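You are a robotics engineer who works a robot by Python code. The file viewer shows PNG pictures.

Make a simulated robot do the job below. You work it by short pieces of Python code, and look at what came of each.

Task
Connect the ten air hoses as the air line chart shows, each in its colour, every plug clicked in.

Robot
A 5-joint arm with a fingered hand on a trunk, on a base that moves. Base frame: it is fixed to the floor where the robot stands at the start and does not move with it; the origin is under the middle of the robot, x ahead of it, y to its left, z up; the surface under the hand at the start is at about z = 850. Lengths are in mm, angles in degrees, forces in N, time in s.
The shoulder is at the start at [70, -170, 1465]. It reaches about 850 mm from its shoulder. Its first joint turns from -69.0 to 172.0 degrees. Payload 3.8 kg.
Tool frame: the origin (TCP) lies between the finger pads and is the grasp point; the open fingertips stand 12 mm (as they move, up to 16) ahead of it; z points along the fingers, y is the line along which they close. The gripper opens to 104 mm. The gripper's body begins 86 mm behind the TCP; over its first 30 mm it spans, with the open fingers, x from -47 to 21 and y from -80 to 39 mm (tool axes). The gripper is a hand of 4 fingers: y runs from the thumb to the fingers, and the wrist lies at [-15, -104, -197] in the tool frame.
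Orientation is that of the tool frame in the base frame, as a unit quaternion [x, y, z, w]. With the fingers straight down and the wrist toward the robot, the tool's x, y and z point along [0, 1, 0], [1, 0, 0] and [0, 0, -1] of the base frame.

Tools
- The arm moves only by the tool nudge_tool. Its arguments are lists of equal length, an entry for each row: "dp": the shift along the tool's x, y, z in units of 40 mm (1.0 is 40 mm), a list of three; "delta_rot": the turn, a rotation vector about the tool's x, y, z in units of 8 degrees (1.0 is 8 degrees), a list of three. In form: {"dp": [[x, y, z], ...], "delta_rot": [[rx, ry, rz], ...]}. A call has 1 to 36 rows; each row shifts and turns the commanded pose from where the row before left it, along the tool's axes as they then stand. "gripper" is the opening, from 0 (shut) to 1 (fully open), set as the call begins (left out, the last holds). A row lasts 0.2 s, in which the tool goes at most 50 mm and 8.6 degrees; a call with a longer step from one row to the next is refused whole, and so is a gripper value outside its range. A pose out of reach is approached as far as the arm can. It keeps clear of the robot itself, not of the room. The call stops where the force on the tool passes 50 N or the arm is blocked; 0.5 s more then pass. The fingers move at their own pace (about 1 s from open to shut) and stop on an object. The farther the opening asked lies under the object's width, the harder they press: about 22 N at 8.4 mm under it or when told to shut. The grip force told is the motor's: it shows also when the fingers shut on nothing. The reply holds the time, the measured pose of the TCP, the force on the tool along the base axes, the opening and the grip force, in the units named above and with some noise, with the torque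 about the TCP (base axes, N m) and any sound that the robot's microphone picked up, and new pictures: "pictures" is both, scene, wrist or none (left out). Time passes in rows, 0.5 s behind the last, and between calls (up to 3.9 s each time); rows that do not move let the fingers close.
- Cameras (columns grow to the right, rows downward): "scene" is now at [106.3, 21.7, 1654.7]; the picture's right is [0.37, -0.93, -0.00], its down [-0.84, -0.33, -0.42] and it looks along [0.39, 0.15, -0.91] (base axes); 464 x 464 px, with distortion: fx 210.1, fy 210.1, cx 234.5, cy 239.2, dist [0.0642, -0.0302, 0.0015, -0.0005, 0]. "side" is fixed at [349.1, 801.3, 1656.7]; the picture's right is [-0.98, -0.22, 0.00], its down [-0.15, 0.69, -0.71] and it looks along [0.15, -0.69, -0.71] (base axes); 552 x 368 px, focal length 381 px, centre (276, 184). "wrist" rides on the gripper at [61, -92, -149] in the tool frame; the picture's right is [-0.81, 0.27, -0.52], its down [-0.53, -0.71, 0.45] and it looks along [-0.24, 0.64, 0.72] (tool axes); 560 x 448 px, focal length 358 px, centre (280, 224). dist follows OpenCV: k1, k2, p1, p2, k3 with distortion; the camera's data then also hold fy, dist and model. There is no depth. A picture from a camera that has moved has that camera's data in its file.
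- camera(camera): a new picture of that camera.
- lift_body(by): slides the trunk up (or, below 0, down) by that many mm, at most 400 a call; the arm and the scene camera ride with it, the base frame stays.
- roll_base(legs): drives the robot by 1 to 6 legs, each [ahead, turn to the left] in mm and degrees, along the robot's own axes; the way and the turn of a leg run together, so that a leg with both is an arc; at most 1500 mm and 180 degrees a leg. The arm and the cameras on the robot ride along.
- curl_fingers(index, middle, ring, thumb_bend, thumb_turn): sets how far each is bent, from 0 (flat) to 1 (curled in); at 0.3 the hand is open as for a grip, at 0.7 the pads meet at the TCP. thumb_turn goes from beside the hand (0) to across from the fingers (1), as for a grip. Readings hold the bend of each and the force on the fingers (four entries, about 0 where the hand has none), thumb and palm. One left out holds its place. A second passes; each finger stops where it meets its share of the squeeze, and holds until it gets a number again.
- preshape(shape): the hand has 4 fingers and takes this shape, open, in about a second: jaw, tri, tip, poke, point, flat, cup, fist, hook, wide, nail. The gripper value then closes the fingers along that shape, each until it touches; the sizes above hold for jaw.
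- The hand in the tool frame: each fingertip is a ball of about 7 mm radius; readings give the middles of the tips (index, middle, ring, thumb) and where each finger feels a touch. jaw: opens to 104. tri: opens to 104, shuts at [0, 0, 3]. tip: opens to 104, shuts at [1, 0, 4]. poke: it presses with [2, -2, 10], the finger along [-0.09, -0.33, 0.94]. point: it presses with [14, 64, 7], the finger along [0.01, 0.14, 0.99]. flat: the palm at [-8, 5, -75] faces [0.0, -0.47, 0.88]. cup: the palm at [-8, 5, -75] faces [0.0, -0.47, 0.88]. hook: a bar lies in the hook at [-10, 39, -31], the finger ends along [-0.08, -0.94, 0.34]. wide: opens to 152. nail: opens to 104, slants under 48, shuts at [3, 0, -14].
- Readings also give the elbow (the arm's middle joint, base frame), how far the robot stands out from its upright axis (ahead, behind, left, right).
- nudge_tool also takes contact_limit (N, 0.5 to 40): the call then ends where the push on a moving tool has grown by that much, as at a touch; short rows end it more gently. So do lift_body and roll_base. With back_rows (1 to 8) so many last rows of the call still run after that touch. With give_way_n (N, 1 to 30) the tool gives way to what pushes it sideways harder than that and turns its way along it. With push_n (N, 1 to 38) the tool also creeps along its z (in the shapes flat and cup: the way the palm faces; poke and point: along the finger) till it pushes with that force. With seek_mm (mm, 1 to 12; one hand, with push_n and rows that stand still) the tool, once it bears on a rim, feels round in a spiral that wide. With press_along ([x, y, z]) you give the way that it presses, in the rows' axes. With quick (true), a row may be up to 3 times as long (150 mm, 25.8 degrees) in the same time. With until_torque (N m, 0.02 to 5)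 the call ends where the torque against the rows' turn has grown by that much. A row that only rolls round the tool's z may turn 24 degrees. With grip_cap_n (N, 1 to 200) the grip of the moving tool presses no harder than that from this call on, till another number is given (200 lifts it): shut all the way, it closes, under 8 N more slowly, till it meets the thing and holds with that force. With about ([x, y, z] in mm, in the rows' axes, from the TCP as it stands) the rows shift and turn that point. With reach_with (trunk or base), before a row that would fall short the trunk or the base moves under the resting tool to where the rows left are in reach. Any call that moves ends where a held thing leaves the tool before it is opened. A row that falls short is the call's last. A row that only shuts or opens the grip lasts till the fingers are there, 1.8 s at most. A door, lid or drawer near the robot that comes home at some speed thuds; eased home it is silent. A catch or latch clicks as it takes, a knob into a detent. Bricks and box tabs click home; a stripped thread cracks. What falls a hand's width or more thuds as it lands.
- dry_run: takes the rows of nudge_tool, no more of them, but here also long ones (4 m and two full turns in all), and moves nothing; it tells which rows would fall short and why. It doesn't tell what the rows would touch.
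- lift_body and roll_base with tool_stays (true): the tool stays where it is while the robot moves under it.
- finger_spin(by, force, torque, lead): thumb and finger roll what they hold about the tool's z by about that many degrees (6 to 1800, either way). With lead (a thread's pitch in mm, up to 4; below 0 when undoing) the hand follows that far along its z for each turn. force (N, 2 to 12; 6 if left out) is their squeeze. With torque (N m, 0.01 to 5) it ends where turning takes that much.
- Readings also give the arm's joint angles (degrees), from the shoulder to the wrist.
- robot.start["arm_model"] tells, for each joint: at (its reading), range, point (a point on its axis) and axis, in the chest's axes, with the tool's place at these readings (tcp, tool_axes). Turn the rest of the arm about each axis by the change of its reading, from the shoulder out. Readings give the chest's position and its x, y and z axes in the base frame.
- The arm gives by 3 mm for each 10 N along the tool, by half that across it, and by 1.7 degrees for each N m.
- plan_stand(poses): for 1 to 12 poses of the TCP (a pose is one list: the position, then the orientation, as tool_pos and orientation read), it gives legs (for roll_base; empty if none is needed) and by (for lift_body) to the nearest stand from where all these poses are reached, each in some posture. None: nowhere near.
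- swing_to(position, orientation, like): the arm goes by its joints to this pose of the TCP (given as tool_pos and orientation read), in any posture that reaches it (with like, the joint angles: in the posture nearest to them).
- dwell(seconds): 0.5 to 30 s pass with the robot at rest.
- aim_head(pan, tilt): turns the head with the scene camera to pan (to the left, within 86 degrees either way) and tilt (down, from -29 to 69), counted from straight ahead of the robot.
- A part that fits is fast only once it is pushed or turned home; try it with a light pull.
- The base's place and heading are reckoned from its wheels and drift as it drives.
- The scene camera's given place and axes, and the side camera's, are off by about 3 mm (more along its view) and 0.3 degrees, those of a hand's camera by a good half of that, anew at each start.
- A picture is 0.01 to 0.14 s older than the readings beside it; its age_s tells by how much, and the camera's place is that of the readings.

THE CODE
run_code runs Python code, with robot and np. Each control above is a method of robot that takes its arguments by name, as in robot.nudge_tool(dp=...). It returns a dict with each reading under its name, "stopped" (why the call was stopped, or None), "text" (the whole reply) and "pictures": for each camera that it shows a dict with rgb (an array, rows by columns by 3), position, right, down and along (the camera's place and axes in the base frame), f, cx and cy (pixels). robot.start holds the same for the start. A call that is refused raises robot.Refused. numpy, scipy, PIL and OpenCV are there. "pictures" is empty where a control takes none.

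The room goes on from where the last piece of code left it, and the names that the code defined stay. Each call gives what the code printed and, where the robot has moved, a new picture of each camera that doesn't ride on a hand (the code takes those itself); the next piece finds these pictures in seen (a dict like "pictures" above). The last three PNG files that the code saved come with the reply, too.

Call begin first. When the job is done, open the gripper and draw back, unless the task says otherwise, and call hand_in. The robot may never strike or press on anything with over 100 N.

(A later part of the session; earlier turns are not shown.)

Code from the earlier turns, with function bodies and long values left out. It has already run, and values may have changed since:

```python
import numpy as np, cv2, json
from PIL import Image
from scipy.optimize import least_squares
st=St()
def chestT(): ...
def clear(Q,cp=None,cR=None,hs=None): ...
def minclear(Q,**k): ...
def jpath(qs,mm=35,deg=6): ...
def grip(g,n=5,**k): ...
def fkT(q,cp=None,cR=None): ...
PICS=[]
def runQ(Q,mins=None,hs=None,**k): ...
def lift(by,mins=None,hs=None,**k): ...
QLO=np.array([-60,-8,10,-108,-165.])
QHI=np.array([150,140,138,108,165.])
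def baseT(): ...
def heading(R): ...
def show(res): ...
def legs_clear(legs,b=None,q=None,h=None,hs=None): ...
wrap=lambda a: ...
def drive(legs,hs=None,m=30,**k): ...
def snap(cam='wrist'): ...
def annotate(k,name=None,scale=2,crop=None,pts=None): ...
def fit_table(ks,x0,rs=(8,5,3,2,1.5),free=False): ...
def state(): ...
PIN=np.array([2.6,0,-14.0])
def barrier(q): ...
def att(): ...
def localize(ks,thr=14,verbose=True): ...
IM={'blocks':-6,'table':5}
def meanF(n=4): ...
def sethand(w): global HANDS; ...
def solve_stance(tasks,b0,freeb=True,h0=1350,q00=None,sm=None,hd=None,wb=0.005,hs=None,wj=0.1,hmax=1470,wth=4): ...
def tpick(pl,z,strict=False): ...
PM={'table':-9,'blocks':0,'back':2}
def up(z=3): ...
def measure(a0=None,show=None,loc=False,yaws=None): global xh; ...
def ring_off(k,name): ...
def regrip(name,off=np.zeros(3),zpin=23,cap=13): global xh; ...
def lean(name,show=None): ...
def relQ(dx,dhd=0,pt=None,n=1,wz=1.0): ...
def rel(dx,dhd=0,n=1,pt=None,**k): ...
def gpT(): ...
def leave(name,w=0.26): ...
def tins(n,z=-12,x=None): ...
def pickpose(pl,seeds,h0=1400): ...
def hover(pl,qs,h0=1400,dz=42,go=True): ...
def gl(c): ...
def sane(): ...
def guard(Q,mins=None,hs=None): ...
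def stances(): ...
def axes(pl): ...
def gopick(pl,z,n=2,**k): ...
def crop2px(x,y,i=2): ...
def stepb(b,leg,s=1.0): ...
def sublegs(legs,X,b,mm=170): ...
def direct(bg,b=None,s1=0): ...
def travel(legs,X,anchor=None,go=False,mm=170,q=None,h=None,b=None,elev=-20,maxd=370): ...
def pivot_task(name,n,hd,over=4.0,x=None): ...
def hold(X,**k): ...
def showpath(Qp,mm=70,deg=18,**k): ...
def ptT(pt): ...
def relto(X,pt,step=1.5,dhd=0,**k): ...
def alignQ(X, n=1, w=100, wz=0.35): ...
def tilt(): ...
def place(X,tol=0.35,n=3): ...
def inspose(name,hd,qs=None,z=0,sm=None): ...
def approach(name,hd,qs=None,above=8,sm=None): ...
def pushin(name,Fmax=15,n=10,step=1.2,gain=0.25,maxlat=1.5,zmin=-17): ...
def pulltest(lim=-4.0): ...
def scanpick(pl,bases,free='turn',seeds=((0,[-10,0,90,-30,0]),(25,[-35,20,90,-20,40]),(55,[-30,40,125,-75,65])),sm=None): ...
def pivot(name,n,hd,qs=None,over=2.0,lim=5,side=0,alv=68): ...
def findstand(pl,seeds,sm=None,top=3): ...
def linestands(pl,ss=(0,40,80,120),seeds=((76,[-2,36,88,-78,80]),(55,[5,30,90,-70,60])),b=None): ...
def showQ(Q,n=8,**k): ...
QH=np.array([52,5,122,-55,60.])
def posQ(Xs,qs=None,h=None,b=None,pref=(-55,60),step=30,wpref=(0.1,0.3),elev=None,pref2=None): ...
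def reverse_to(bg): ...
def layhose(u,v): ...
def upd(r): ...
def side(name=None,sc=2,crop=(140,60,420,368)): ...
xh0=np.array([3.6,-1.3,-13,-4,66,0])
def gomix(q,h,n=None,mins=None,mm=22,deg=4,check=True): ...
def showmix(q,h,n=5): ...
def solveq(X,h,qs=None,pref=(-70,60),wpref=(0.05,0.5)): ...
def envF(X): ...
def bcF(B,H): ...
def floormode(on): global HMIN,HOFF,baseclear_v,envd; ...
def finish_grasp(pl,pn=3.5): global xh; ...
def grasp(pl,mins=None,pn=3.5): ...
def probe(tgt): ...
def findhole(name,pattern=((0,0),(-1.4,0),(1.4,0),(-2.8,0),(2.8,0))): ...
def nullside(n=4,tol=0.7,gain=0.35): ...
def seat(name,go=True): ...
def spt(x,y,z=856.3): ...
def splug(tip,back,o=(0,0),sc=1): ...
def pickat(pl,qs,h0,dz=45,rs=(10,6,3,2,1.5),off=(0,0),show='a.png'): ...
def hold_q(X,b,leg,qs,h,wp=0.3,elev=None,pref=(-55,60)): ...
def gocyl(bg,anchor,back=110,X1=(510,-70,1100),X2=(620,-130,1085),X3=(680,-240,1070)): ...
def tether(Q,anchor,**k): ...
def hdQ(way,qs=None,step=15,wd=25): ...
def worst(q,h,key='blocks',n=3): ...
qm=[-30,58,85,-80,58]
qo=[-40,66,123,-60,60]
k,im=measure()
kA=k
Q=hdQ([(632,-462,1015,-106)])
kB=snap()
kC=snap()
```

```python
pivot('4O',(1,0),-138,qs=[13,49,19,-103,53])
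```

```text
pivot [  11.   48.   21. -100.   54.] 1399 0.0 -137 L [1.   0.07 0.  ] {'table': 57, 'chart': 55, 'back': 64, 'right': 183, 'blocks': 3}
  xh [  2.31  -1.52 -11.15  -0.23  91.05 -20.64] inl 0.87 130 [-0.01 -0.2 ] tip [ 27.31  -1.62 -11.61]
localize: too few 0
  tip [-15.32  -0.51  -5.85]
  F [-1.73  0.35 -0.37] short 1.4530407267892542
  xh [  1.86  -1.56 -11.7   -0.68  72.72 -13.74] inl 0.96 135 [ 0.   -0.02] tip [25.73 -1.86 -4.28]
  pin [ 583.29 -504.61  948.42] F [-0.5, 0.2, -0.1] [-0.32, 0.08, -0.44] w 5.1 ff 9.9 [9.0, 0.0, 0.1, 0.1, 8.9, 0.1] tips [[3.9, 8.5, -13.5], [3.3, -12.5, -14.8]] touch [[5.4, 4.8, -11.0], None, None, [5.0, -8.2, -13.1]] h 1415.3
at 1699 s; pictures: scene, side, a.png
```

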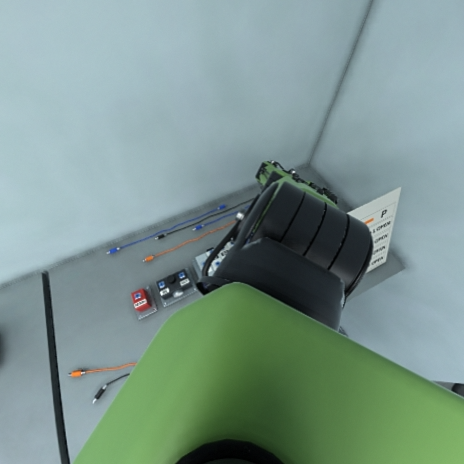

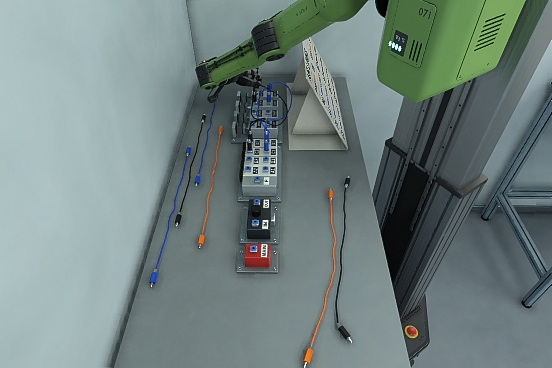

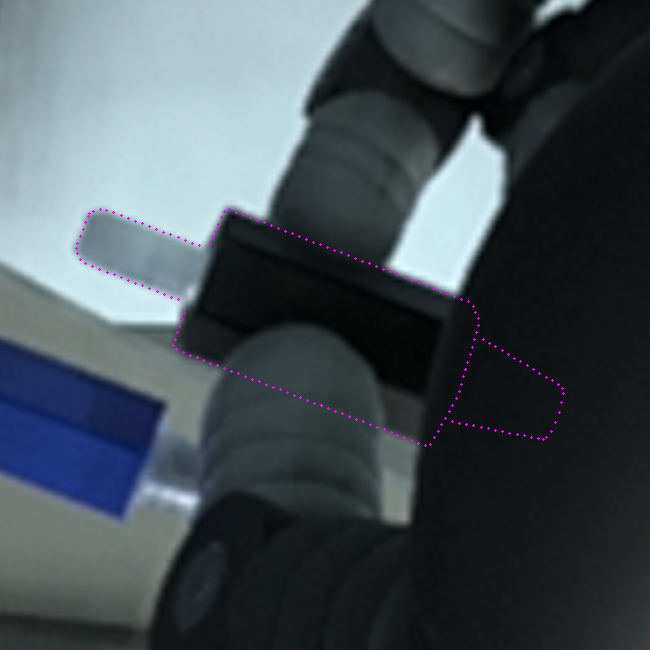

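```python
approach('4O',-138)
ok,tgt=findhole('4O');print(ok)
if ok: print(seat('4O'))
```

```text
inspose [   7.   50.   30. -108.   49.] 1373 6.3 -136 {'table': 52, 'chart': 38, 'back': 51, 'right': 182, 'blocks': 13}
  xh [  2.18  -1.58 -11.61  -0.1   71.87 -20.05] inl 0.93 137 [-0.01 -0.18] tip [25.94 -1.63 -3.83]
  rings 3 [0.11 0.83 0.  ]
  xh [  1.82  -1.52 -11.72  -1.25  73.68 -14.49] inl 0.95 135 [ 0.   -0.11] tip [25.81 -2.07 -4.69]
  rings 3 [0.26 1.04 0.  ]
  xh [  2.15  -1.44 -11.4   -0.05  71.95 -21.66] inl 0.95 130 [-0.01 -0.2 ] tip [25.92 -1.46 -3.65]
  rings 3 [0.14 0.66 0.  ]
 try 0 0 resid [-0.5   1.04] z -1.07 True
   probe -4.22 [-0.73 -1.78  2.89]
True
   [-1.06 -1.16 -4.79] [-0.28  0.65  2.11] [14.1, 14.1] 5.1 [4.1, 4.5, -13.1] [1.7, -8.3, -13.0] 
   [ 0.06 -0.55 -5.25] [-1.06 -0.79  2.87] [15.5, 13.6] 5.2 [3.3, 4.8, -12.3] [2.7, -8.3, -13.6] 
   [-0.12 -0.78 -5.45] [-0.73 -0.5   3.83] [13.9, 13.2] 5.2 [3.5, 5.0, -12.7] [1.9, -7.8, -14.0] 
   [ 0.33 -0.44 -7.22] [-0.86  0.21  3.2 ] [13.8, 13.2] 5.3 [3.6, 5.4, -12.4] [2.5, -7.8, -14.0] 
   [-0.38 -0.5  -8.17] [0.12 0.61 4.65] [13.3, 13.7] 5.3 [3.6, 5.3, -13.0] [1.7, -8.7, -14.1] 
   [-0.8  -0.19 -8.84] [-0.04  0.14  5.9 ] [14.0, 13.5] 5.4 [4.1, 5.3, -12.7] [1.8, -8.0, -14.8] 
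   [-0.5  -0.18 -9.03] [ 0.1  -0.23  7.06] [13.8, 13.3] 5.4 [4.2, 4.7, -13.2] [1.6, -8.0, -14.8] 
  null [-0.13 -0.33  7.13] [ 600.65 -502.93  925.66]
   [-0.65  0.45 -9.86] [-0.16 -0.52  8.17] [16.4, 15.4] 5.2 [4.5, 5.4, -13.2] [2.2, -8.2, -14.0] 
   [ -0.27   0.32 -10.19] [ 0.94 -0.44  9.99] [16.6, 15.3] 5.3 [3.4, 5.0, -12.2] [1.1, -9.1, -15.4] 
   [ -0.59  -0.08 -10.85] [-0.87 -0.27 11.97] [17.2, 15.7] 5.3 [4.2, 4.8, -12.1] [1.7, -8.8, -15.1] 
   [ -0.63   0.46 -13.54] [-0.81 -0.2   9.93] [17.1, 15.7] 5.4 [4.1, 4.9, -12.4] [2.1, -8.1, -14.9] 
   >> ['heard: snap']
   [ -0.9    0.76 -14.54] [-0.76 -0.07  8.7 ] [17.1, 15.6] 5.4 [4.0, 5.7, -11.7] [1.7, -8.0, -14.4] snap
  pull [ 1.45  1.4  -4.52] rose 2.7 [16.7, 16.7] 5.5
  left [ 0.17 -0.36 -0.12]
True
at 1748 s; pictures: scene, side, a.png, b.png
```

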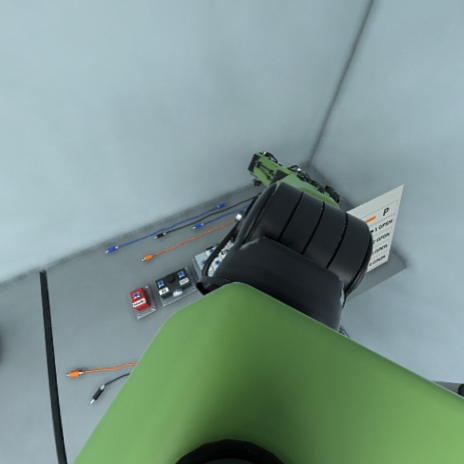

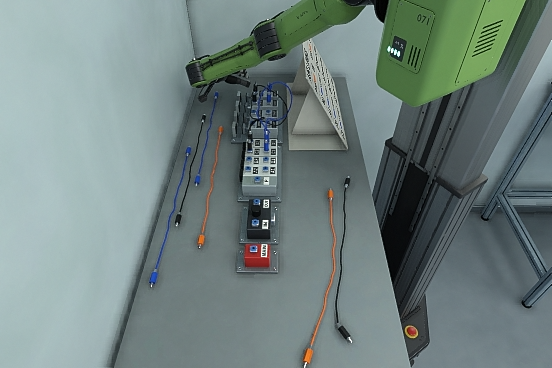

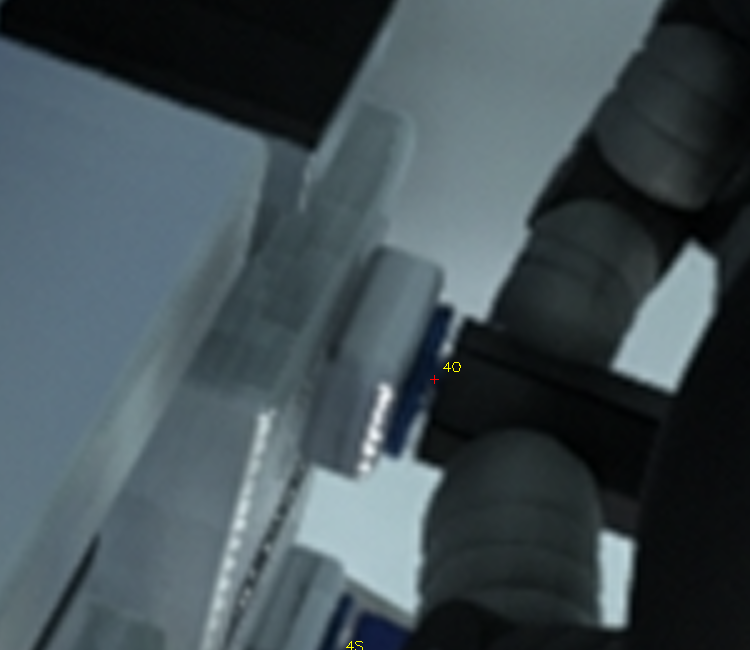

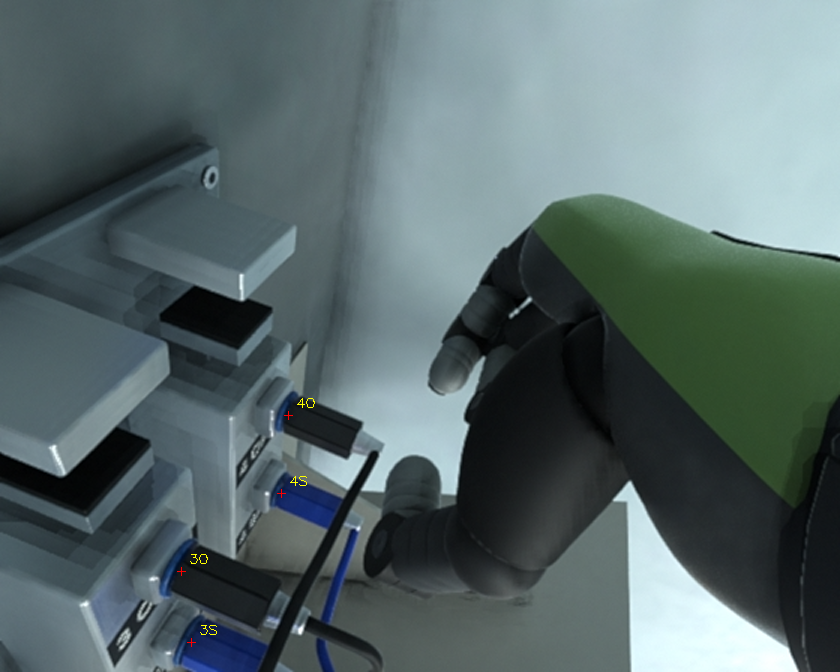

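```python
lift(1485-st.cp[2],mins=IM)
way=[st.q,[0,52,40,-95,58],qm];P_=jpath(way,35,6);print(minclear(P_))
runQ(P_,mins={'blocks':30,'table':40,'chart':30})
# search for a camera pose that views the cylinder ports
def viewQ(X,qs,dist=220,n=6,minc=55,down=0.0,h=None,az=None):
    cp,cR=chestT();cp=cp if h is None else np.r_[cp[:2],h];X=np.array(X,float);C0=np.array([61,-92,-149.]);A0=np.array([-0.24,0.64,0.72]);R0=np.array([-0.81,0.27,-0.52]);A=A0-0.42*R0;A/=np.linalg.norm(A)
    def f(q):
        p,R=fkT(q,cp,cR);c=p+R@C0;d=X-c;L=np.linalg.norm(d);u=d/L
        return np.r_[150*(u-R@A),0.3*(L-dist),down*(u[2]+1),0 if az is None else 0.5*wrap(np.degrees(np.arctan2(u[1],u[0]))-az),0.5*barrier(q),0.02*(q-qs),[1.5*max(0,minc-v[0]) for k,v in clear(q,cp,cR).items()]]
    s=least_squares(f,np.clip(qs,QLO+.01,QHI-.01),bounds=(QLO,QHI),max_nfev=80);p,R=fkT(s.x,cp,cR);print('view',s.x.round(),'cam',(p+R@C0).round(),'pin',(p+R@PIN).round(),round(s.cost,1),list(minclear(s.x,cp=cp,cR=cR).values()));return s.x
for qs in [st.q,np.array(qo,float),np.array([-30,50,110,-80,90.])]:
    v=viewQ([570,-340,940],qs,200,down=60,minc=70)
side('a.png',8,(225,70,305,160))
```

```text
{'table': 161, 'chart': 99, 'back': 40, 'right': 153, 'blocks': 81}
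view [-38.  53. 114. -91.  17.] cam [ 524. -203. 1098.] pin [ 616. -334. 1030.] 154.4 [152, 68, 170, 287, 99]
view [-44.  57. 113. -86.  34.] cam [ 526. -220. 1088.] pin [ 613. -355. 1023.] 170.7 [152, 66, 174, 273, 99]
view [-40.  54. 113. -87.  21.] cam [ 526. -214. 1092.] pin [ 619. -344. 1023.] 163.0 [147, 66, 167, 282, 94]
at 1753 s; pictures: scene, side, a.png
```

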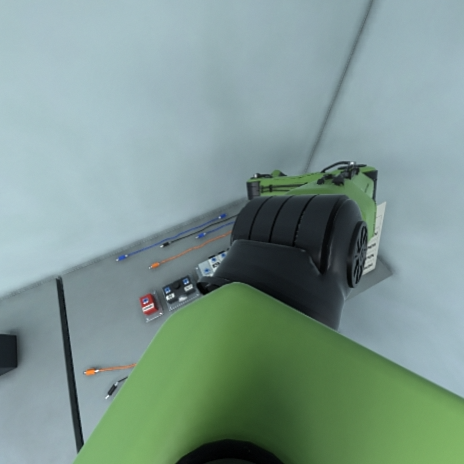

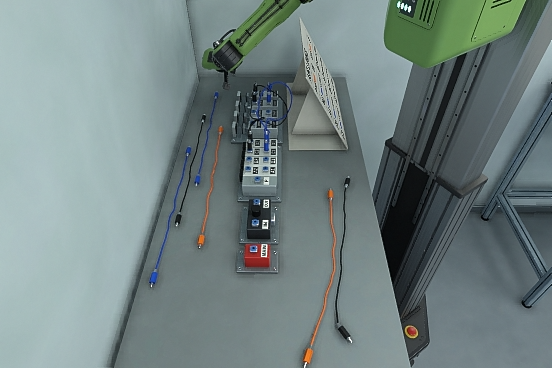

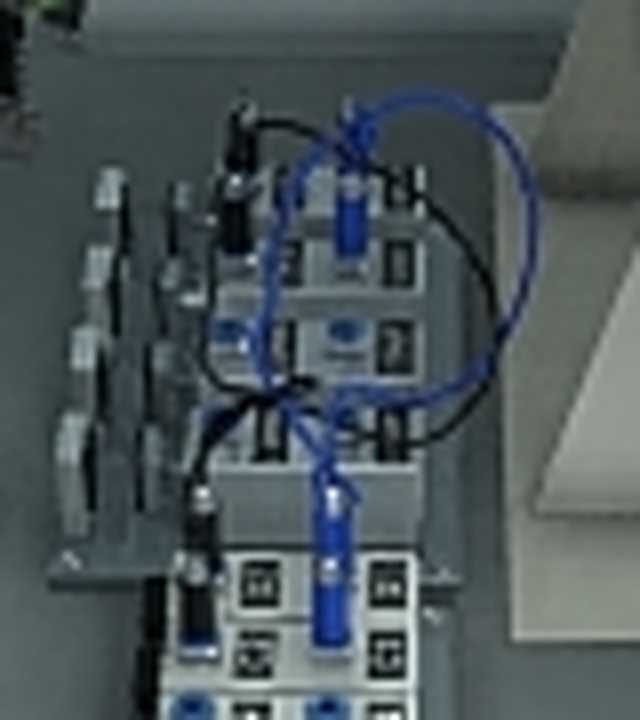

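```python
v1=np.array([-44,57,113,-86,34.]);P_=jpath([st.q,v1],30,6);print(minclear(P_));runQ(P_,mins={'blocks':50,'table':40,'chart':35});meanF(3);kv1=snap();localize([kv1]);annotate(kv1,'a.png',2)
v2=viewQ([570,-300,950],np.array([-40,66,123,-70,60.]),210,down=20,minc=75,az=-40);P_=jpath([st.q,v2],30,6);print(minclear(P_))
```

```text
{'table': 152, 'chart': 65, 'back': 85, 'right': 259, 'blocks': 84}
localize n 3 shift [-0.04 -0.51  0.14  0.06] rms 0.07 dz -0.36
view [-39.  53. 122. -92.  22.] cam [ 509. -174. 1120.] pin [ 606. -296. 1043.] 97.4 [170, 73, 182, 285, 97]
{'table': 152, 'chart': 62, 'back': 176, 'right': 272, 'blocks': 97}
at 1756 s; pictures: scene, side, a.png
```

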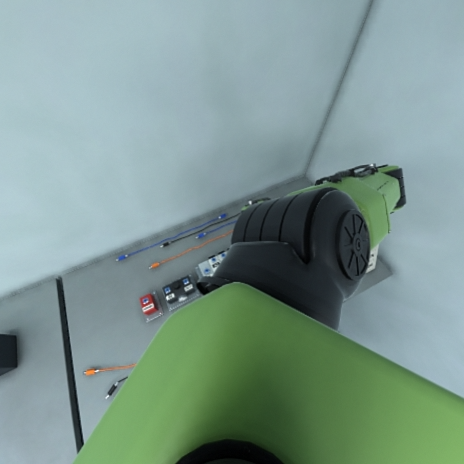

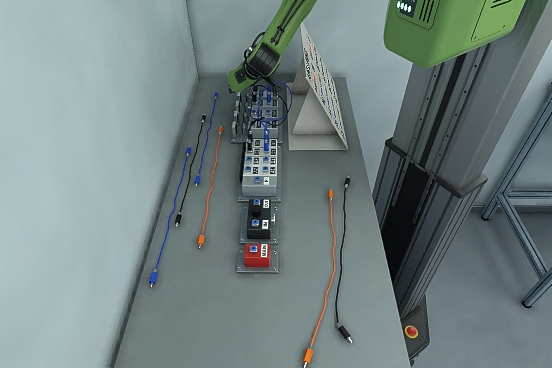

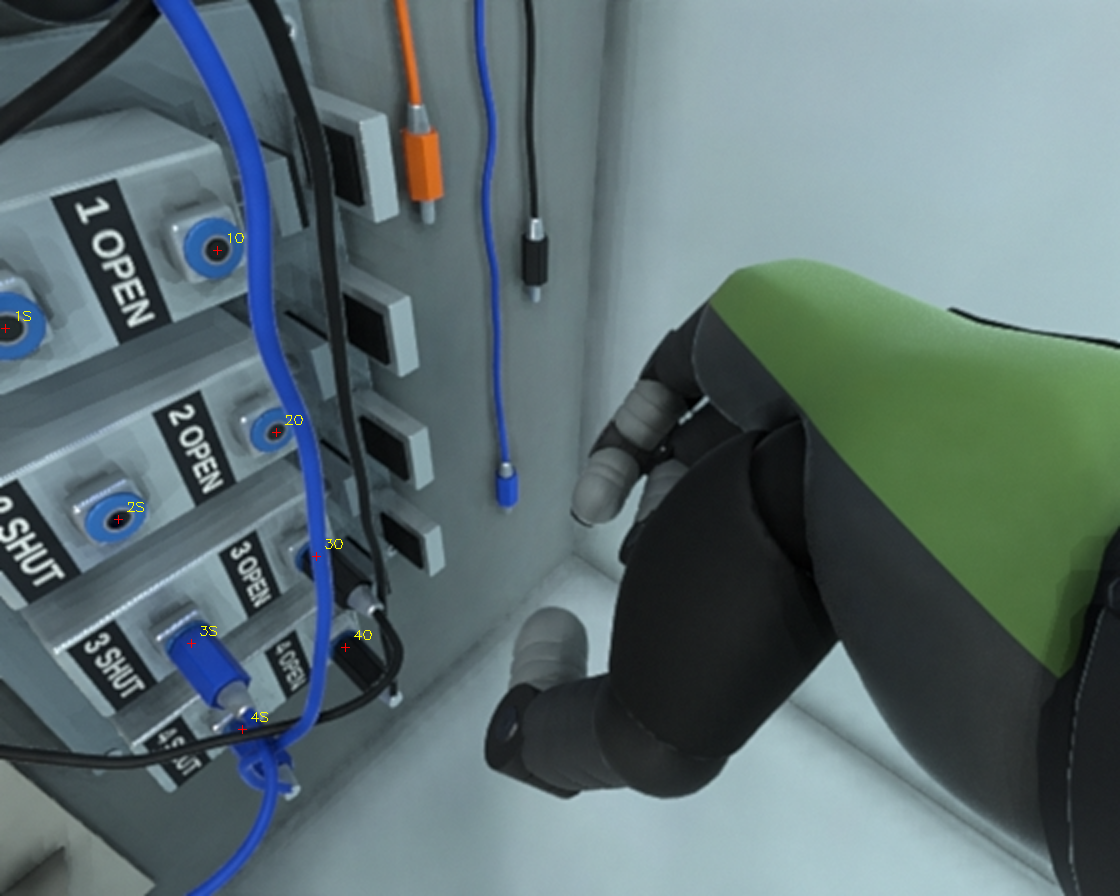

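```python
P_=jpath([st.q,[-42,62,120,-72,50],qo],30,6);print(minclear(P_));runQ(P_,mins={'blocks':50,'table':40,'chart':35})
travel([[-130.,0]],[580,-60,1110],go=True)
def tohigh():
    for way in ([st.q,[-10,55,130,-50,60],[30,40,125,-55,60],QH],[st.q,QH]):
        P_=jpath(way,35,6);c=minclear(P_)
        if min(c.values())>45: runQ(P_,mins={'blocks':30,'table':40,'chart':35});return
    raise Exception(f'tohigh {c}')
tohigh()
im=side('a.png',5,(290,170,400,368))
```

```text
{'table': 152, 'chart': 63, 'back': 108, 'right': 272, 'blocks': 99}
  base [ 69.05 -91.39  34.94] {'pin': [530.5, -97.5, 1107.6], 'elev': -17, 'azim': 115, 'hd': 41} [0.0, 0.0] 27.9
at 1767 s; pictures: scene, side, a.png
```

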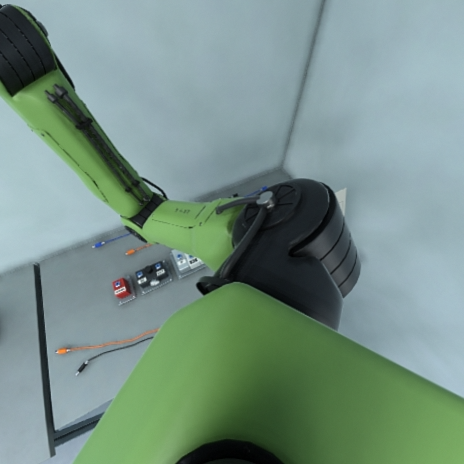

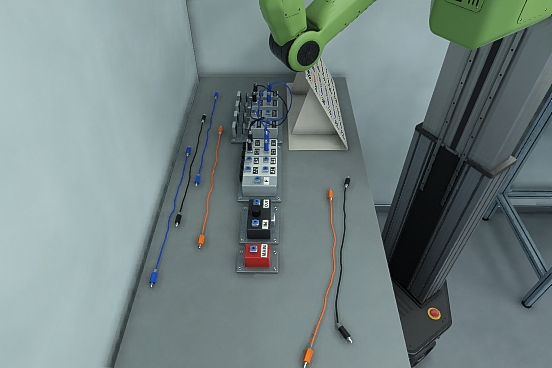

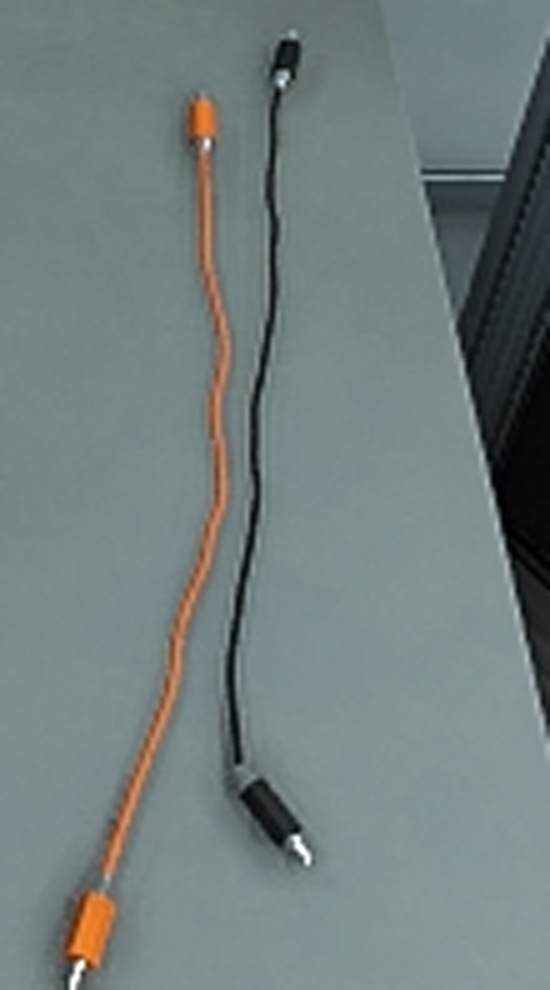

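```python
pl=splug((310,864),(236,770),(290,170),5);print(pl)
sethand(25)
findstand(pl,[([-232,207,67],[-20,30,110,-60,60]),([-200,150,50],[-10,0,90,-30,0]),([-150,200,44],[0,0,90,-30,20]),([-100,100,70],[-30,40,125,-75,65]),([-210,300,30],[-10,0,90,-30,0])],top=5)
scanpick(pl,[(-210,155),(-180,197),(-150,100)],free='turn')
```

```text
[364.01 365.87 123.78]
   [-99. 100.  70.] 0.0 [-14.  28. 111. -69.  50.] 1342 0.0 34 [-1, 233, 429, 697, 142] 150.0
   [-142.  192.   43.] 0.0 [  0.   7.  83. -47.  11.] 1440 0.0 34 [-2, 400, 429, 789, 142] 130.0
   [-184.  136.   46.] 0.0 [  9.   8.  81. -54.  14.] 1395 0.0 34 [-1, 376, 429, 742, 142] 139.0
   [-139.  194.   69.] 0.0 [-23.  32.  92. -43.  55.] 1440 0.0 34 [-1, 320, 429, 740, 142] 125.0
   [-162.  213.   30.] 0.0 [  8.  -2.  99. -69.  -4.] 1321 0.0 34 [-2, 417, 429, 774, 142] 132.0
[-210.  155.   36.] 0.0 [ 17.   2.  76. -55.   2.] 1376 0.0 34 [-1, 411, 429, 733, 142] 128.0
[-210.  155.   37.] 0.0 [ 18.   2.  65. -46.   3.] 1419 0.0 34 [-1, 426, 429, 734, 142] 128.0
[-180.  197.   31.] 0.0 [ 11.  -2.  82. -56.  -3.] 1383 0.0 34 [-1, 432, 429, 760, 142] 155.0
[-180.  197.   30.] 0.0 [ 11.  -2.  78. -52.  -4.] 1401 0.0 34 [-1, 437, 429, 759, 142] 155.0
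[-150.  100.   62.] 0.0 [ -2.  20.  91. -57.  35.] 1395 0.0 34 [-1, 305, 429, 729, 142] 150.0
[-150.  100.   63.] 0.0 [ -2.  21.  90. -56.  36.] 1399 0.0 34 [-1, 305, 429, 729, 142] 150.0
at 1767 s; pictures: none, as the robot has not moved
```

```python
sethand(10)
res=solve_stance([tins('B2'),pivot_task('A2',(0,1),-44,x=xh0),tins('B1')],[-180,197,44],True,1260,[[-26,75,83,-75,38]]*3,hd=[-44]*3,hmax=1450,sm={'blocks':6,'chart':45});show(res)
sethand(25)
for b_ in [(-180,197,44),res[0],(-200,170,44)]:
    r_=solve_stance([tpick(pl,857)],b_,False,1400,[[5,7,80,-50,10]],hmax=1440,sm={'blocks':0,'table':-9});show(r_)
print(reverse_to([-180,197,44]),legs_clear(reverse_to([-180,197,44])))
```

```text
base [-177.88  198.61   45.67] cost 0.1 [152.61 598.61 367.56 638.31 385.  ]
    q [-17.  74.  76. -71.  34.] h 1206 err 0.3 hd -44 [50, 144, 205, 587, 6]
    q [-12.  74.  80. -76.  24.] h 1188 err 0.0 hd -44 [54, 150, 205, 593, 12]
    q [-31.  76.  84. -76.  48.] h 1248 err 0.3 hd -44 [50, 122, 255, 572, 6]
base [-180.  197.   44.] cost 3.1 [155.27 597.   373.08 636.9  385.  ]
    q [  4.  10.  77. -46.  14.] h 1440 err 2.5 hd 30 [-2, 413, 430, 798, 142]
base [-177.88  198.61   45.67] cost 3.7 [152.61 598.61 367.56 638.31 385.  ]
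    q [  3.  12.  79. -46.  16.] h 1440 err 2.7 hd 29 [-2, 408, 431, 798, 142]
base [-200.  170.   44.] cost 1.9 [145.   570.   393.08 630.05 385.  ]
    q [ 10.   9.  70. -44.  12.] h 1440 err 1.9 hd 31 [-2, 417, 430, 771, 142]
[[0.0, -84.12358008579423], [-381.0446961381725, 0.0], [0.0, 93.1863129681285]] {'table': 395.2473997826926, 'chart': 118.28170240121705, 'back': 134.66393987468473, 'right': 41.84011248939544, 'blocks': 304.98315763222143, 'base': 113.59223840797145}
at 1767 s; pictures: none, as the robot has not moved
```

```python
bg=[-195,170,41]
r_=solve_stance([tpick(pl,857)],bg,False,1400,[[5,7,80,-50,10]],hmax=1440,sm={'blocks':0,'table':-9});show(r_)
sethand(10);show(solve_stance([tins('B2'),pivot_task('A2',(0,1),-44,x=xh0)],bg,False,1260,[[-26,75,83,-75,38]]*2,hd=[-44]*2,hmax=1450,sm={'blocks':6,'chart':45}));sethand(27)
def forward_to(bg):
    b=baseT();d=np.array(bg[:2])-b[:2];a=np.degrees(np.arctan2(d[1],d[0]));return [[0.,float(wrap(a-b[2]))],[float(np.linalg.norm(d)),0.],[0.,float(wrap(bg[2]-a))]]
for lg in (reverse_to(bg),forward_to(bg)): print(np.round(lg).tolist(),{k:round(v) for k,v in legs_clear(lg).items()})
```

```text
base [-195.  170.   41.] cost 0.6 [149.01 570.   394.29 618.38 385.  ]
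    q [ 12.   6.  69. -44.   8.] h 1440 err 1.1 hd 32 [-2, 422, 430, 762, 142]
base [-195.  170.   41.] cost 6.8 [149.01 570.   394.29 618.38 385.  ]
    q [  0.  73.  84. -73.  15.] h 1120 err 0.4 hd -38 [50, 107, 208, 546, 6]
    q [  1.  72.  88. -73.   7.] h 1120 err 0.4 hd -33 [54, 113, 211, 548, 12]
[[0.0, -80.0], [-372.0, 0.0], [0.0, 86.0]] {'table': 395, 'chart': 118, 'back': 135, 'right': 62, 'blocks': 305, 'base': 123}
[[0.0, 100.0], [372.0, 0.0], [0.0, -94.0]] {'table': 395, 'chart': 202, 'back': 158, 'right': 483, 'blocks': 324, 'base': -76}
at 1767 s; pictures: none, as the robot has not moved
```

```python
bg=[-178,198,34]
lg=reverse_to(bg);print(legs_clear(lg))
drive(lg[:2]);drive([[0.,float(wrap(bg[2]-baseT()[2]))]])
grip(0.24);sethand(25)
q,h=hover(pl,[10,0,80,-52,0],1400,go=False);showmix(q,min(h+70,1485),8)
```

```text
{'table': 395.2473997826926, 'chart': 118.27521533525402, 'back': 134.6818682195949, 'right': 40.52748701098608, 'blocks': 304.9943777910221, 'base': 112.94945266556712}
t 1773.3 stop None | T [ 120.2  -372.29 1677.24] q [ 51.8   4.7 122.2 -54.9  59.5] h 1485.1 F [-0.3, -0.6, 0.2] w 27.9 ff 0.2 
   base [-183.29  184.67  -47.26]
t 1777.3 stop None | T [ 415.48  389.64 1677.64] q [ 51.8   4.8 122.2 -54.9  59.6] h 1484.7 F [-0.8, 0.0, 0.7] w 27.9 ff 0.1 
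   base [-181.96  185.96   33.34]
final [ 11.4   -0.38  76.03 -50.45  -0.6 ] 1409 {'al': 90.0, 'tilt': 0.0, 'yaw': 0.2} {'table': -2, 'chart': 430, 'back': 429, 'right': 756, 'blocks': 142} err 0.0
[ 52.   5. 122. -55.  60.] 1484 [ 407.  379. 1679.] 31 [394, 472, 407, 755, 442]
[ 47.   4. 116. -54.  52.] 1484 [ 449.  407. 1600.] 32 [369, 466, 367, 755, 433]
[ 42.   3. 111. -54.  45.] 1483 [ 479.  427. 1510.] 32 [348, 461, 337, 755, 427]
[ 37.   3. 105. -53.  37.] 1482 [ 496.  440. 1414.] 32 [329, 458, 320, 755, 426]
[ 32.   2.  99. -53.  30.] 1482 [ 499.  443. 1312.] 32 [314, 454, 315, 755, 382]
[ 27.   2.  93. -52.  22.] 1481 [ 487.  437. 1210.] 32 [304, 452, 324, 755, 302]
[ 21.   1.  88. -52.  14.] 1481 [ 459.  422. 1109.] 33 [244, 451, 348, 755, 237]
[ 16.   0.  82. -51.   7.] 1480 [ 417.  398. 1014.] 33 [153, 451, 385, 755, 200]
[ 11.  -0.  76. -50.  -1.] 1479 [362. 366. 927.] 34 [68, 450, 431, 755, 155]
at 1779 s; pictures: scene, side
```

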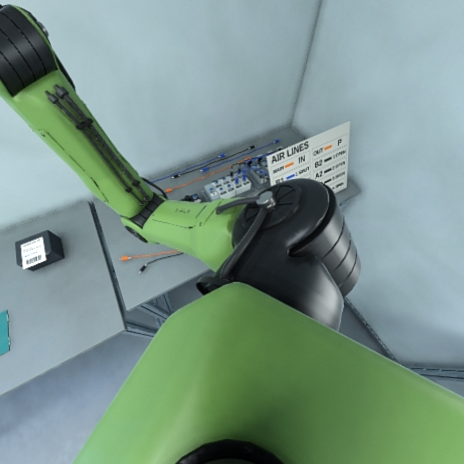

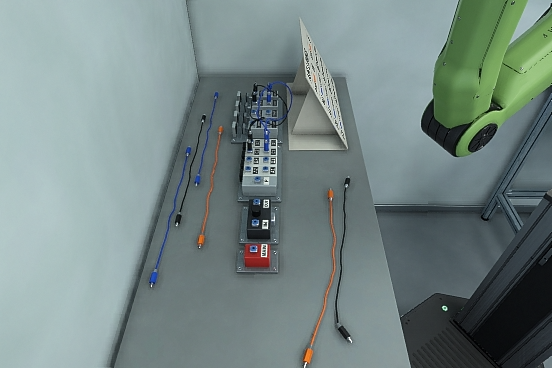

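```python
gomix(q,h+60,mins={'table':15,'blocks':20,'chart':30},mm=35,deg=6)
k=snap();localize([k]);x,info,im=fit_table([k],pl,rs=(16,10,6,3,2,1.5));print('plug',x,info['inl'])
Image.fromarray(im).save('a.png');annotate(k,'b.png',1.6);print(baseT())
```

```text
localize: too few 0
plug [363.87 361.45 122.14 856.27  -0.01   1.11] 0.78
[-181.96  185.96   33.24]
at 1785 s; pictures: scene, side, a.png, b.png
```

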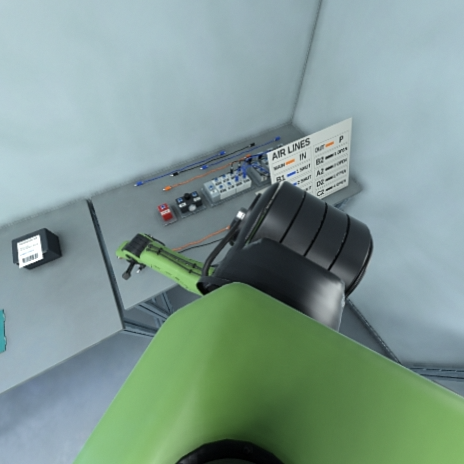

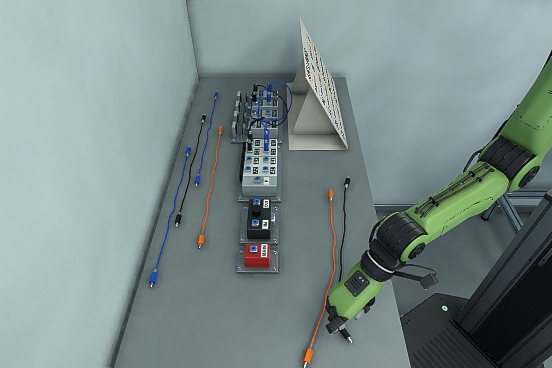

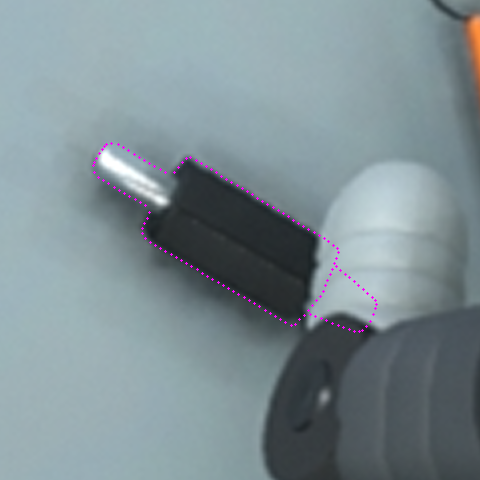

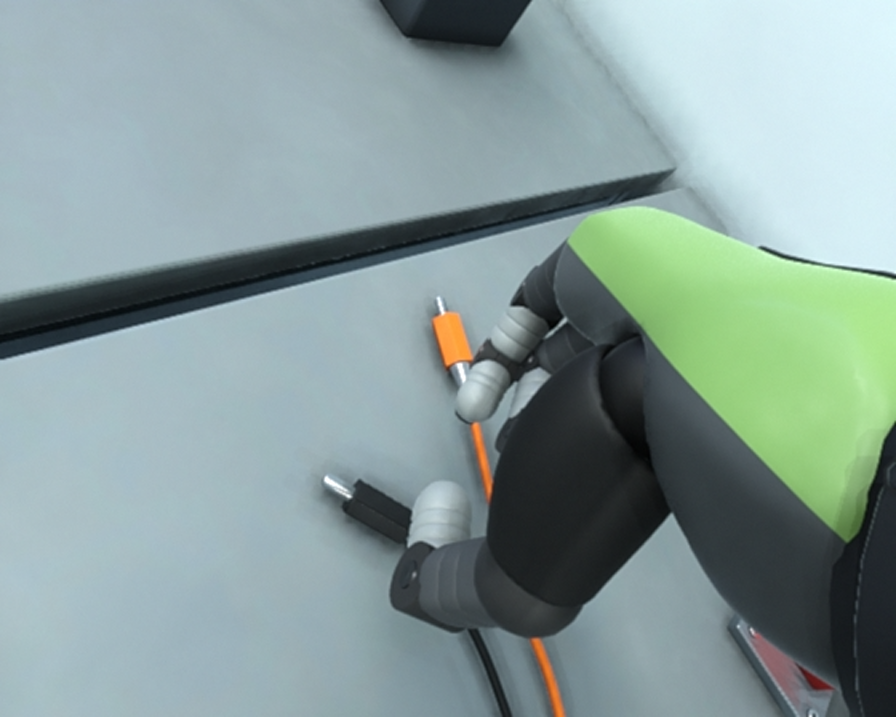

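```python
pl=pickat(x[:3],st.q,1409,dz=42,rs=(5,3,2,1.5))
lift(1485-st.cp[2],mins=PM)
def pq(Q,st_=2):
    for x_ in list(Q[::st_])+[Q[-1]]: p_,R_=fkT(x_);print(x_.round(),(p_+R_@PIN).round(),round(heading(R_)),list(minclear(x_).values()))
Q=posQ([(350,420,1050),(340,470,1190)],pref=(-50,20));pq(Q)
```

```text
final [ 10.34   0.01  86.46 -59.81   0.79] 1365 {'al': 89.5, 'tilt': 0.0, 'yaw': 0.7} {'table': -1, 'chart': 413, 'back': 429, 'right': 756, 'blocks': 137} err 0.6
localize: too few 0
plug [363.65 361.88 122.37 856.27  -0.01  -0.25] 0.79
err [-0.82 -1.41 -0.84] {'al': 89.7, 'tilt': -0.0, 'yaw': 0.3}
  pin [364.65 361.72 855.66] F [-0.8, 0.1, 1.3] None w 25.1 ff 0.0 [1.9, 0.0, 0.0, 0.0, 0.1, 0.0] tips [[2.6, 19.4, -13.9], [3.1, -20.7, -14.3]] touch [[5.6, 14.5, -6.2], None, None, None] h 1374.9
  pin [364.72 362.88 855.53] F [-0.2, -0.7, 4.0] [0.01, -0.27, 3.68] w 10.2 ff 5.2 [6.7, 0.1, 0.0, 0.0, 5.6, 0.1] tips [[3.7, 12.0, -13.9], [2.5, -13.8, -14.9]] touch [[4.5, 8.9, -12.7], None, None, [2.6, -8.7, -13.2]] h 1374.9
  pin [363.69 362.3  869.61] F [0.5, -0.7, 0.0] [-0.08, 0.07, 0.04] w 8.7 ff 9.7 [9.2, 0.0, 0.0, 0.0, 8.6, 0.1] tips [[3.2, 11.0, -13.9], [2.0, -13.8, -15.4]] touch [[3.2, 5.6, -14.6], None, None, [2.2, -7.8, -13.2]] h 1390.6
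[  2.35  -0.7  -11.05  -4.27  91.82  48.91] 0.91
[ 11.   0.  83. -57.   1.] [364. 361. 961.] 33 [102, 450, 430, 754, 161]
[  9.  -3.  91. -57.   6.] [ 357.  390. 1005.] 37 [146, 467, 440, 754, 203]
[  8.  -6.  97. -56.  11.] [ 350.  420. 1050.] 39 [190, 485, 449, 754, 227]
[ 12.  -8. 103. -67.  18.] [ 346.  440. 1106.] 42 [246, 498, 450, 754, 250]
[  32.   -8.   94. -101.   31.] [ 346.  456. 1161.] 52 [299, 512, 434, 754, 270]
[  37.   -8.   91. -108.   37.] [ 350.  461. 1188.] 55 [325, 519, 429, 754, 287]
at 1802 s; pictures: scene, side, a.png
```

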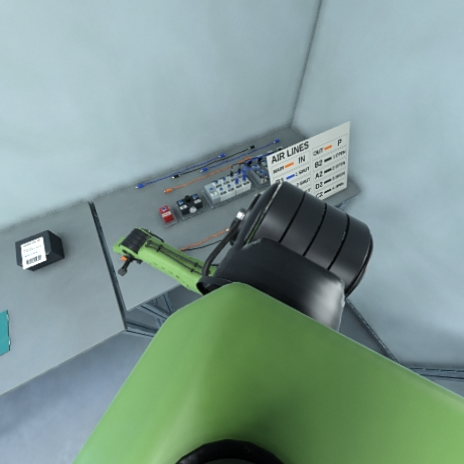

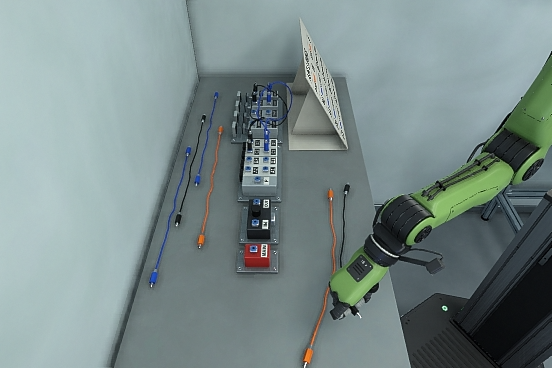

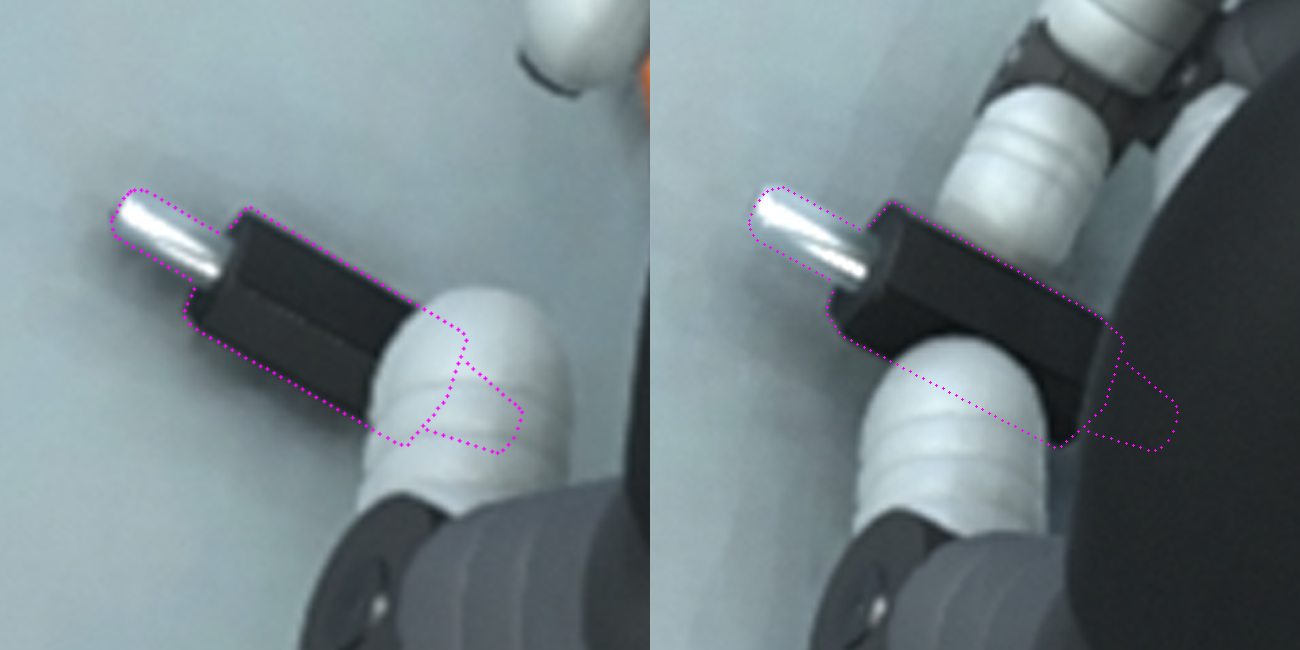

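```python
drive([[0.,float(45.5-baseT()[2])]])
Q=posQ([(360,470,1070),(385,470,1190)],pref=(-55,30));pq(Q)
if minclear(Q)['table']>80: runQ(Q)
robot.dwell(seconds=1);state();side('a.png',3,(230,130,430,368))
```

```text
t 1803.4 stop None | T [316.29 470.24 947.74] q [ 10.6   0.1  83.2 -56.8   0.9] h 1485.0 F [-1.1, 0.0, -0.5] w 8.7 ff 10.3 
   base [-183.84  185.06   45.44]
[ 11.   0.  83. -57.   1.] [314. 470. 963.] 46 [104, 485, 478, 787, 165]
[  9.   2.  92. -57.   8.] [ 337.  470. 1016.] 43 [157, 472, 460, 787, 175]
[  9.   5.  99. -57.  16.] [ 360.  470. 1070.] 41 [209, 458, 442, 787, 202]
[  9.   7. 105. -56.  24.] [ 370.  470. 1118.] 41 [254, 447, 435, 787, 234]
[  9.   8. 110. -55.  30.] [ 380.  470. 1166.] 40 [289, 438, 428, 787, 270]
[ 10.   9. 113. -55.  30.] [ 385.  470. 1190.] 40 [288, 434, 425, 787, 289]
  pin [ 383.73  470.99 1191.49] F [-0.1, 0.7, -0.6] None w 7.2 ff 10.2 [8.4, 0.1, 0.0, 0.0, 7.7, 0.1] tips [[3.1, 10.7, -13.0], [2.0, -13.8, -15.4]] touch [[2.9, 6.6, -14.2], None, None, [1.8, -7.7, -13.2]] h 1484.2
at 1807 s; pictures: scene, side, a.png
```

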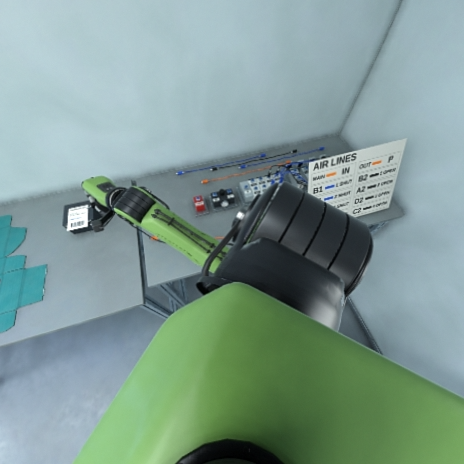

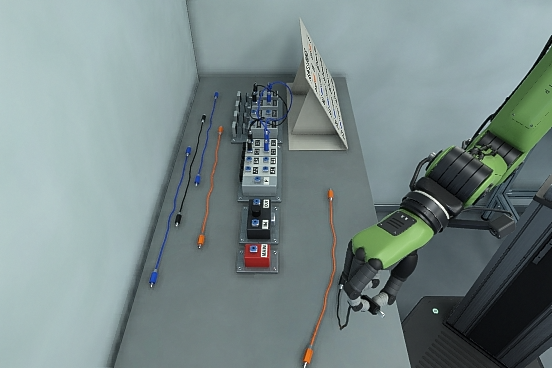

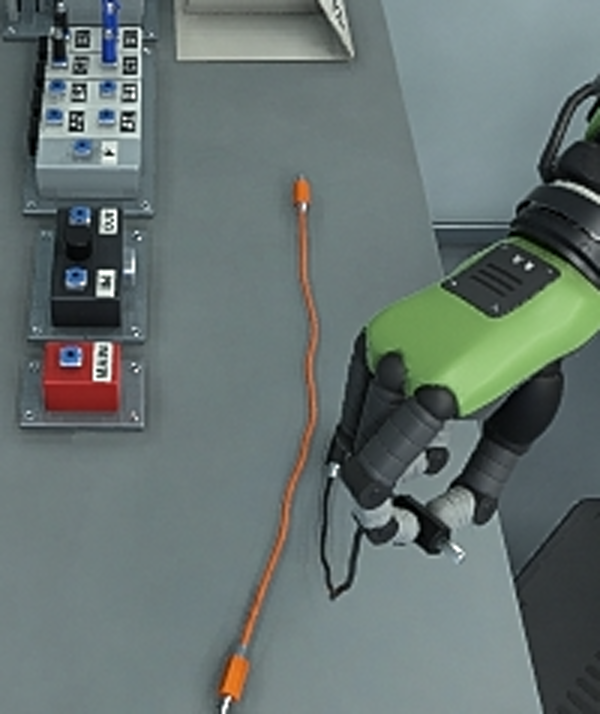

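```python
Q=posQ([(335,400,1200),(320,270,1205),(335,130,1185)],pref=(-60,50));pq(Q,3)
if min(minclear(Q).values())>80: runQ(Q)
robot.dwell(seconds=1);state();side('a.png',3,(230,130,430,368))
```

```text
[ 10.   9. 113. -56.  30.] [ 384.  471. 1192.] 40 [288, 436, 427, 788, 290]
[ -5.  18. 129. -52.  35.] [ 335.  400. 1200.] 41 [300, 381, 477, 723, 349]
[-25.  58. 132. -28.  41.] [ 326.  322. 1203.] 58 [332, 294, 493, 562, 358]
[-41. 102. 138. -46.  49.] [ 333.  253. 1188.] 48 [329, 397, 497, 616, 338]
[-47.  97. 138. -69.  52.] [ 358.  165. 1164.] 17 [304, 371, 466, 599, 297]
[-47.  92. 138. -78.  51.] [ 362.  132. 1162.] 7 [302, 352, 460, 583, 290]
Traceback (most recent call last):
  File "code268", line 2, in <module>
    if min(minclear(Q).values())>80: runQ(Q)
                                     ~~~~^^^
  File "code14", line 12, in runQ
    guard(Q,mins,hs);r=_runQ(Q,**k)
                       ~~~~~^^^^^^^
  File "code7", line 11, in runQ
    r=upd(robot.nudge_tool(dp=dp[i:i+36],delta_rot=dr[i:i+36],**k))
          ~~~~~~~~~~~~~~~~^^^^^^^^^^^^^^^^^^^^^^^^^^^^^^^^^^^^^^^^
Refused: row 5 steps farther than a row can; nothing moved
at 1807 s; pictures: scene, side
```

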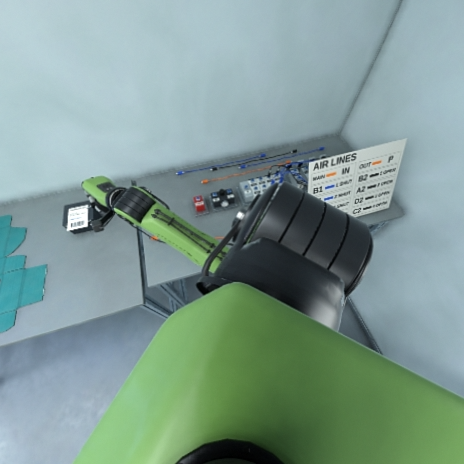

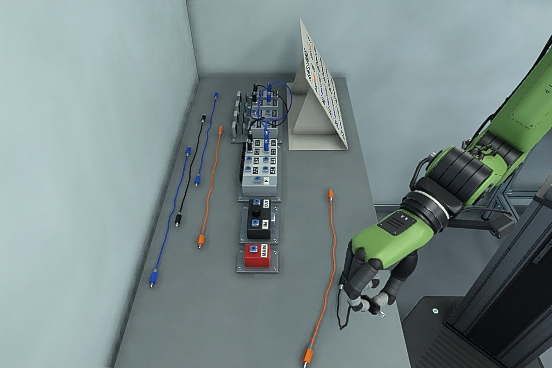

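```python
Q=posQ([(345,400,1150),(340,270,1115),(350,130,1105)],pref=(-62,55));pq(Q,2)
```

```text
[ 10.   9. 113. -56.  30.] [ 384.  471. 1192.] 40 [288, 436, 427, 788, 290]
[  4.  12. 118. -57.  34.] [ 364.  436. 1171.] 39 [290, 413, 445, 784, 296]
[ -3.  16. 122. -58.  38.] [ 345.  400. 1150.] 38 [285, 394, 463, 744, 308]
[ -9.  24. 126. -59.  43.] [ 343.  348. 1136.] 35 [272, 357, 466, 685, 298]
[-18.  35. 128. -57.  47.] [ 341.  296. 1122.] 33 [258, 328, 469, 621, 289]
[-27.  50. 129. -54.  51.] [ 342.  242. 1113.] 31 [251, 309, 468, 565, 270]
[-37.  68. 130. -55.  55.] [ 346.  186. 1109.] 27 [249, 310, 466, 540, 260]
[-45.  79. 131. -64.  55.] [ 350.  130. 1105.] 13 [246, 323, 463, 548, 251]
[-45.  79. 131. -64.  55.] [ 350.  130. 1105.] 13 [246, 323, 463, 548, 251]
at 1807 s; pictures: none, as the robot has not moved
```

```python
runQ(jpath(list(Q),25,5))
Q=posQ([(335,0,1105),(315,-110,1108)],pref=(-80,55));pq(Q,2)
robot.dwell(seconds=1);state();side('a.png',3,(230,130,430,368))
```

```text
[-44.  78. 131. -64.  53.] [ 351.  130. 1103.] 13 [244, 320, 463, 545, 249]
[-46.  75. 132. -78.  53.] [ 345.   78. 1103.] -6 [244, 304, 468, 539, 245]
[-45.  71. 130. -91.  54.] [ 338.   26. 1104.] -24 [244, 262, 471, 533, 243]
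[-49.  72. 128. -97.  52.] [ 330.  -27. 1105.] -35 [245, 215, 476, 530, 246]
[ -53.   72.  123. -102.   50.] [ 320.  -82. 1107.] -45 [241, 166, 482, 525, 245]
[ -54.   71.  120. -104.   50.] [ 316. -110. 1107.] -50 [240, 143, 484, 523, 246]
  pin [ 350.72  130.31 1102.87] F [0.0, 0.8, 0.7] None w 7.7 ff 10.3 [8.6, 0.1, 0.1, 0.0, 8.2, 0.0] tips [[5.0, 10.0, -14.0], [3.6, -13.6, -15.1]] touch [[4.2, 5.5, -13.9], None, None, [3.7, -8.1, -13.1]] h 1484.2
at 1814 s; pictures: scene, side, a.png
```

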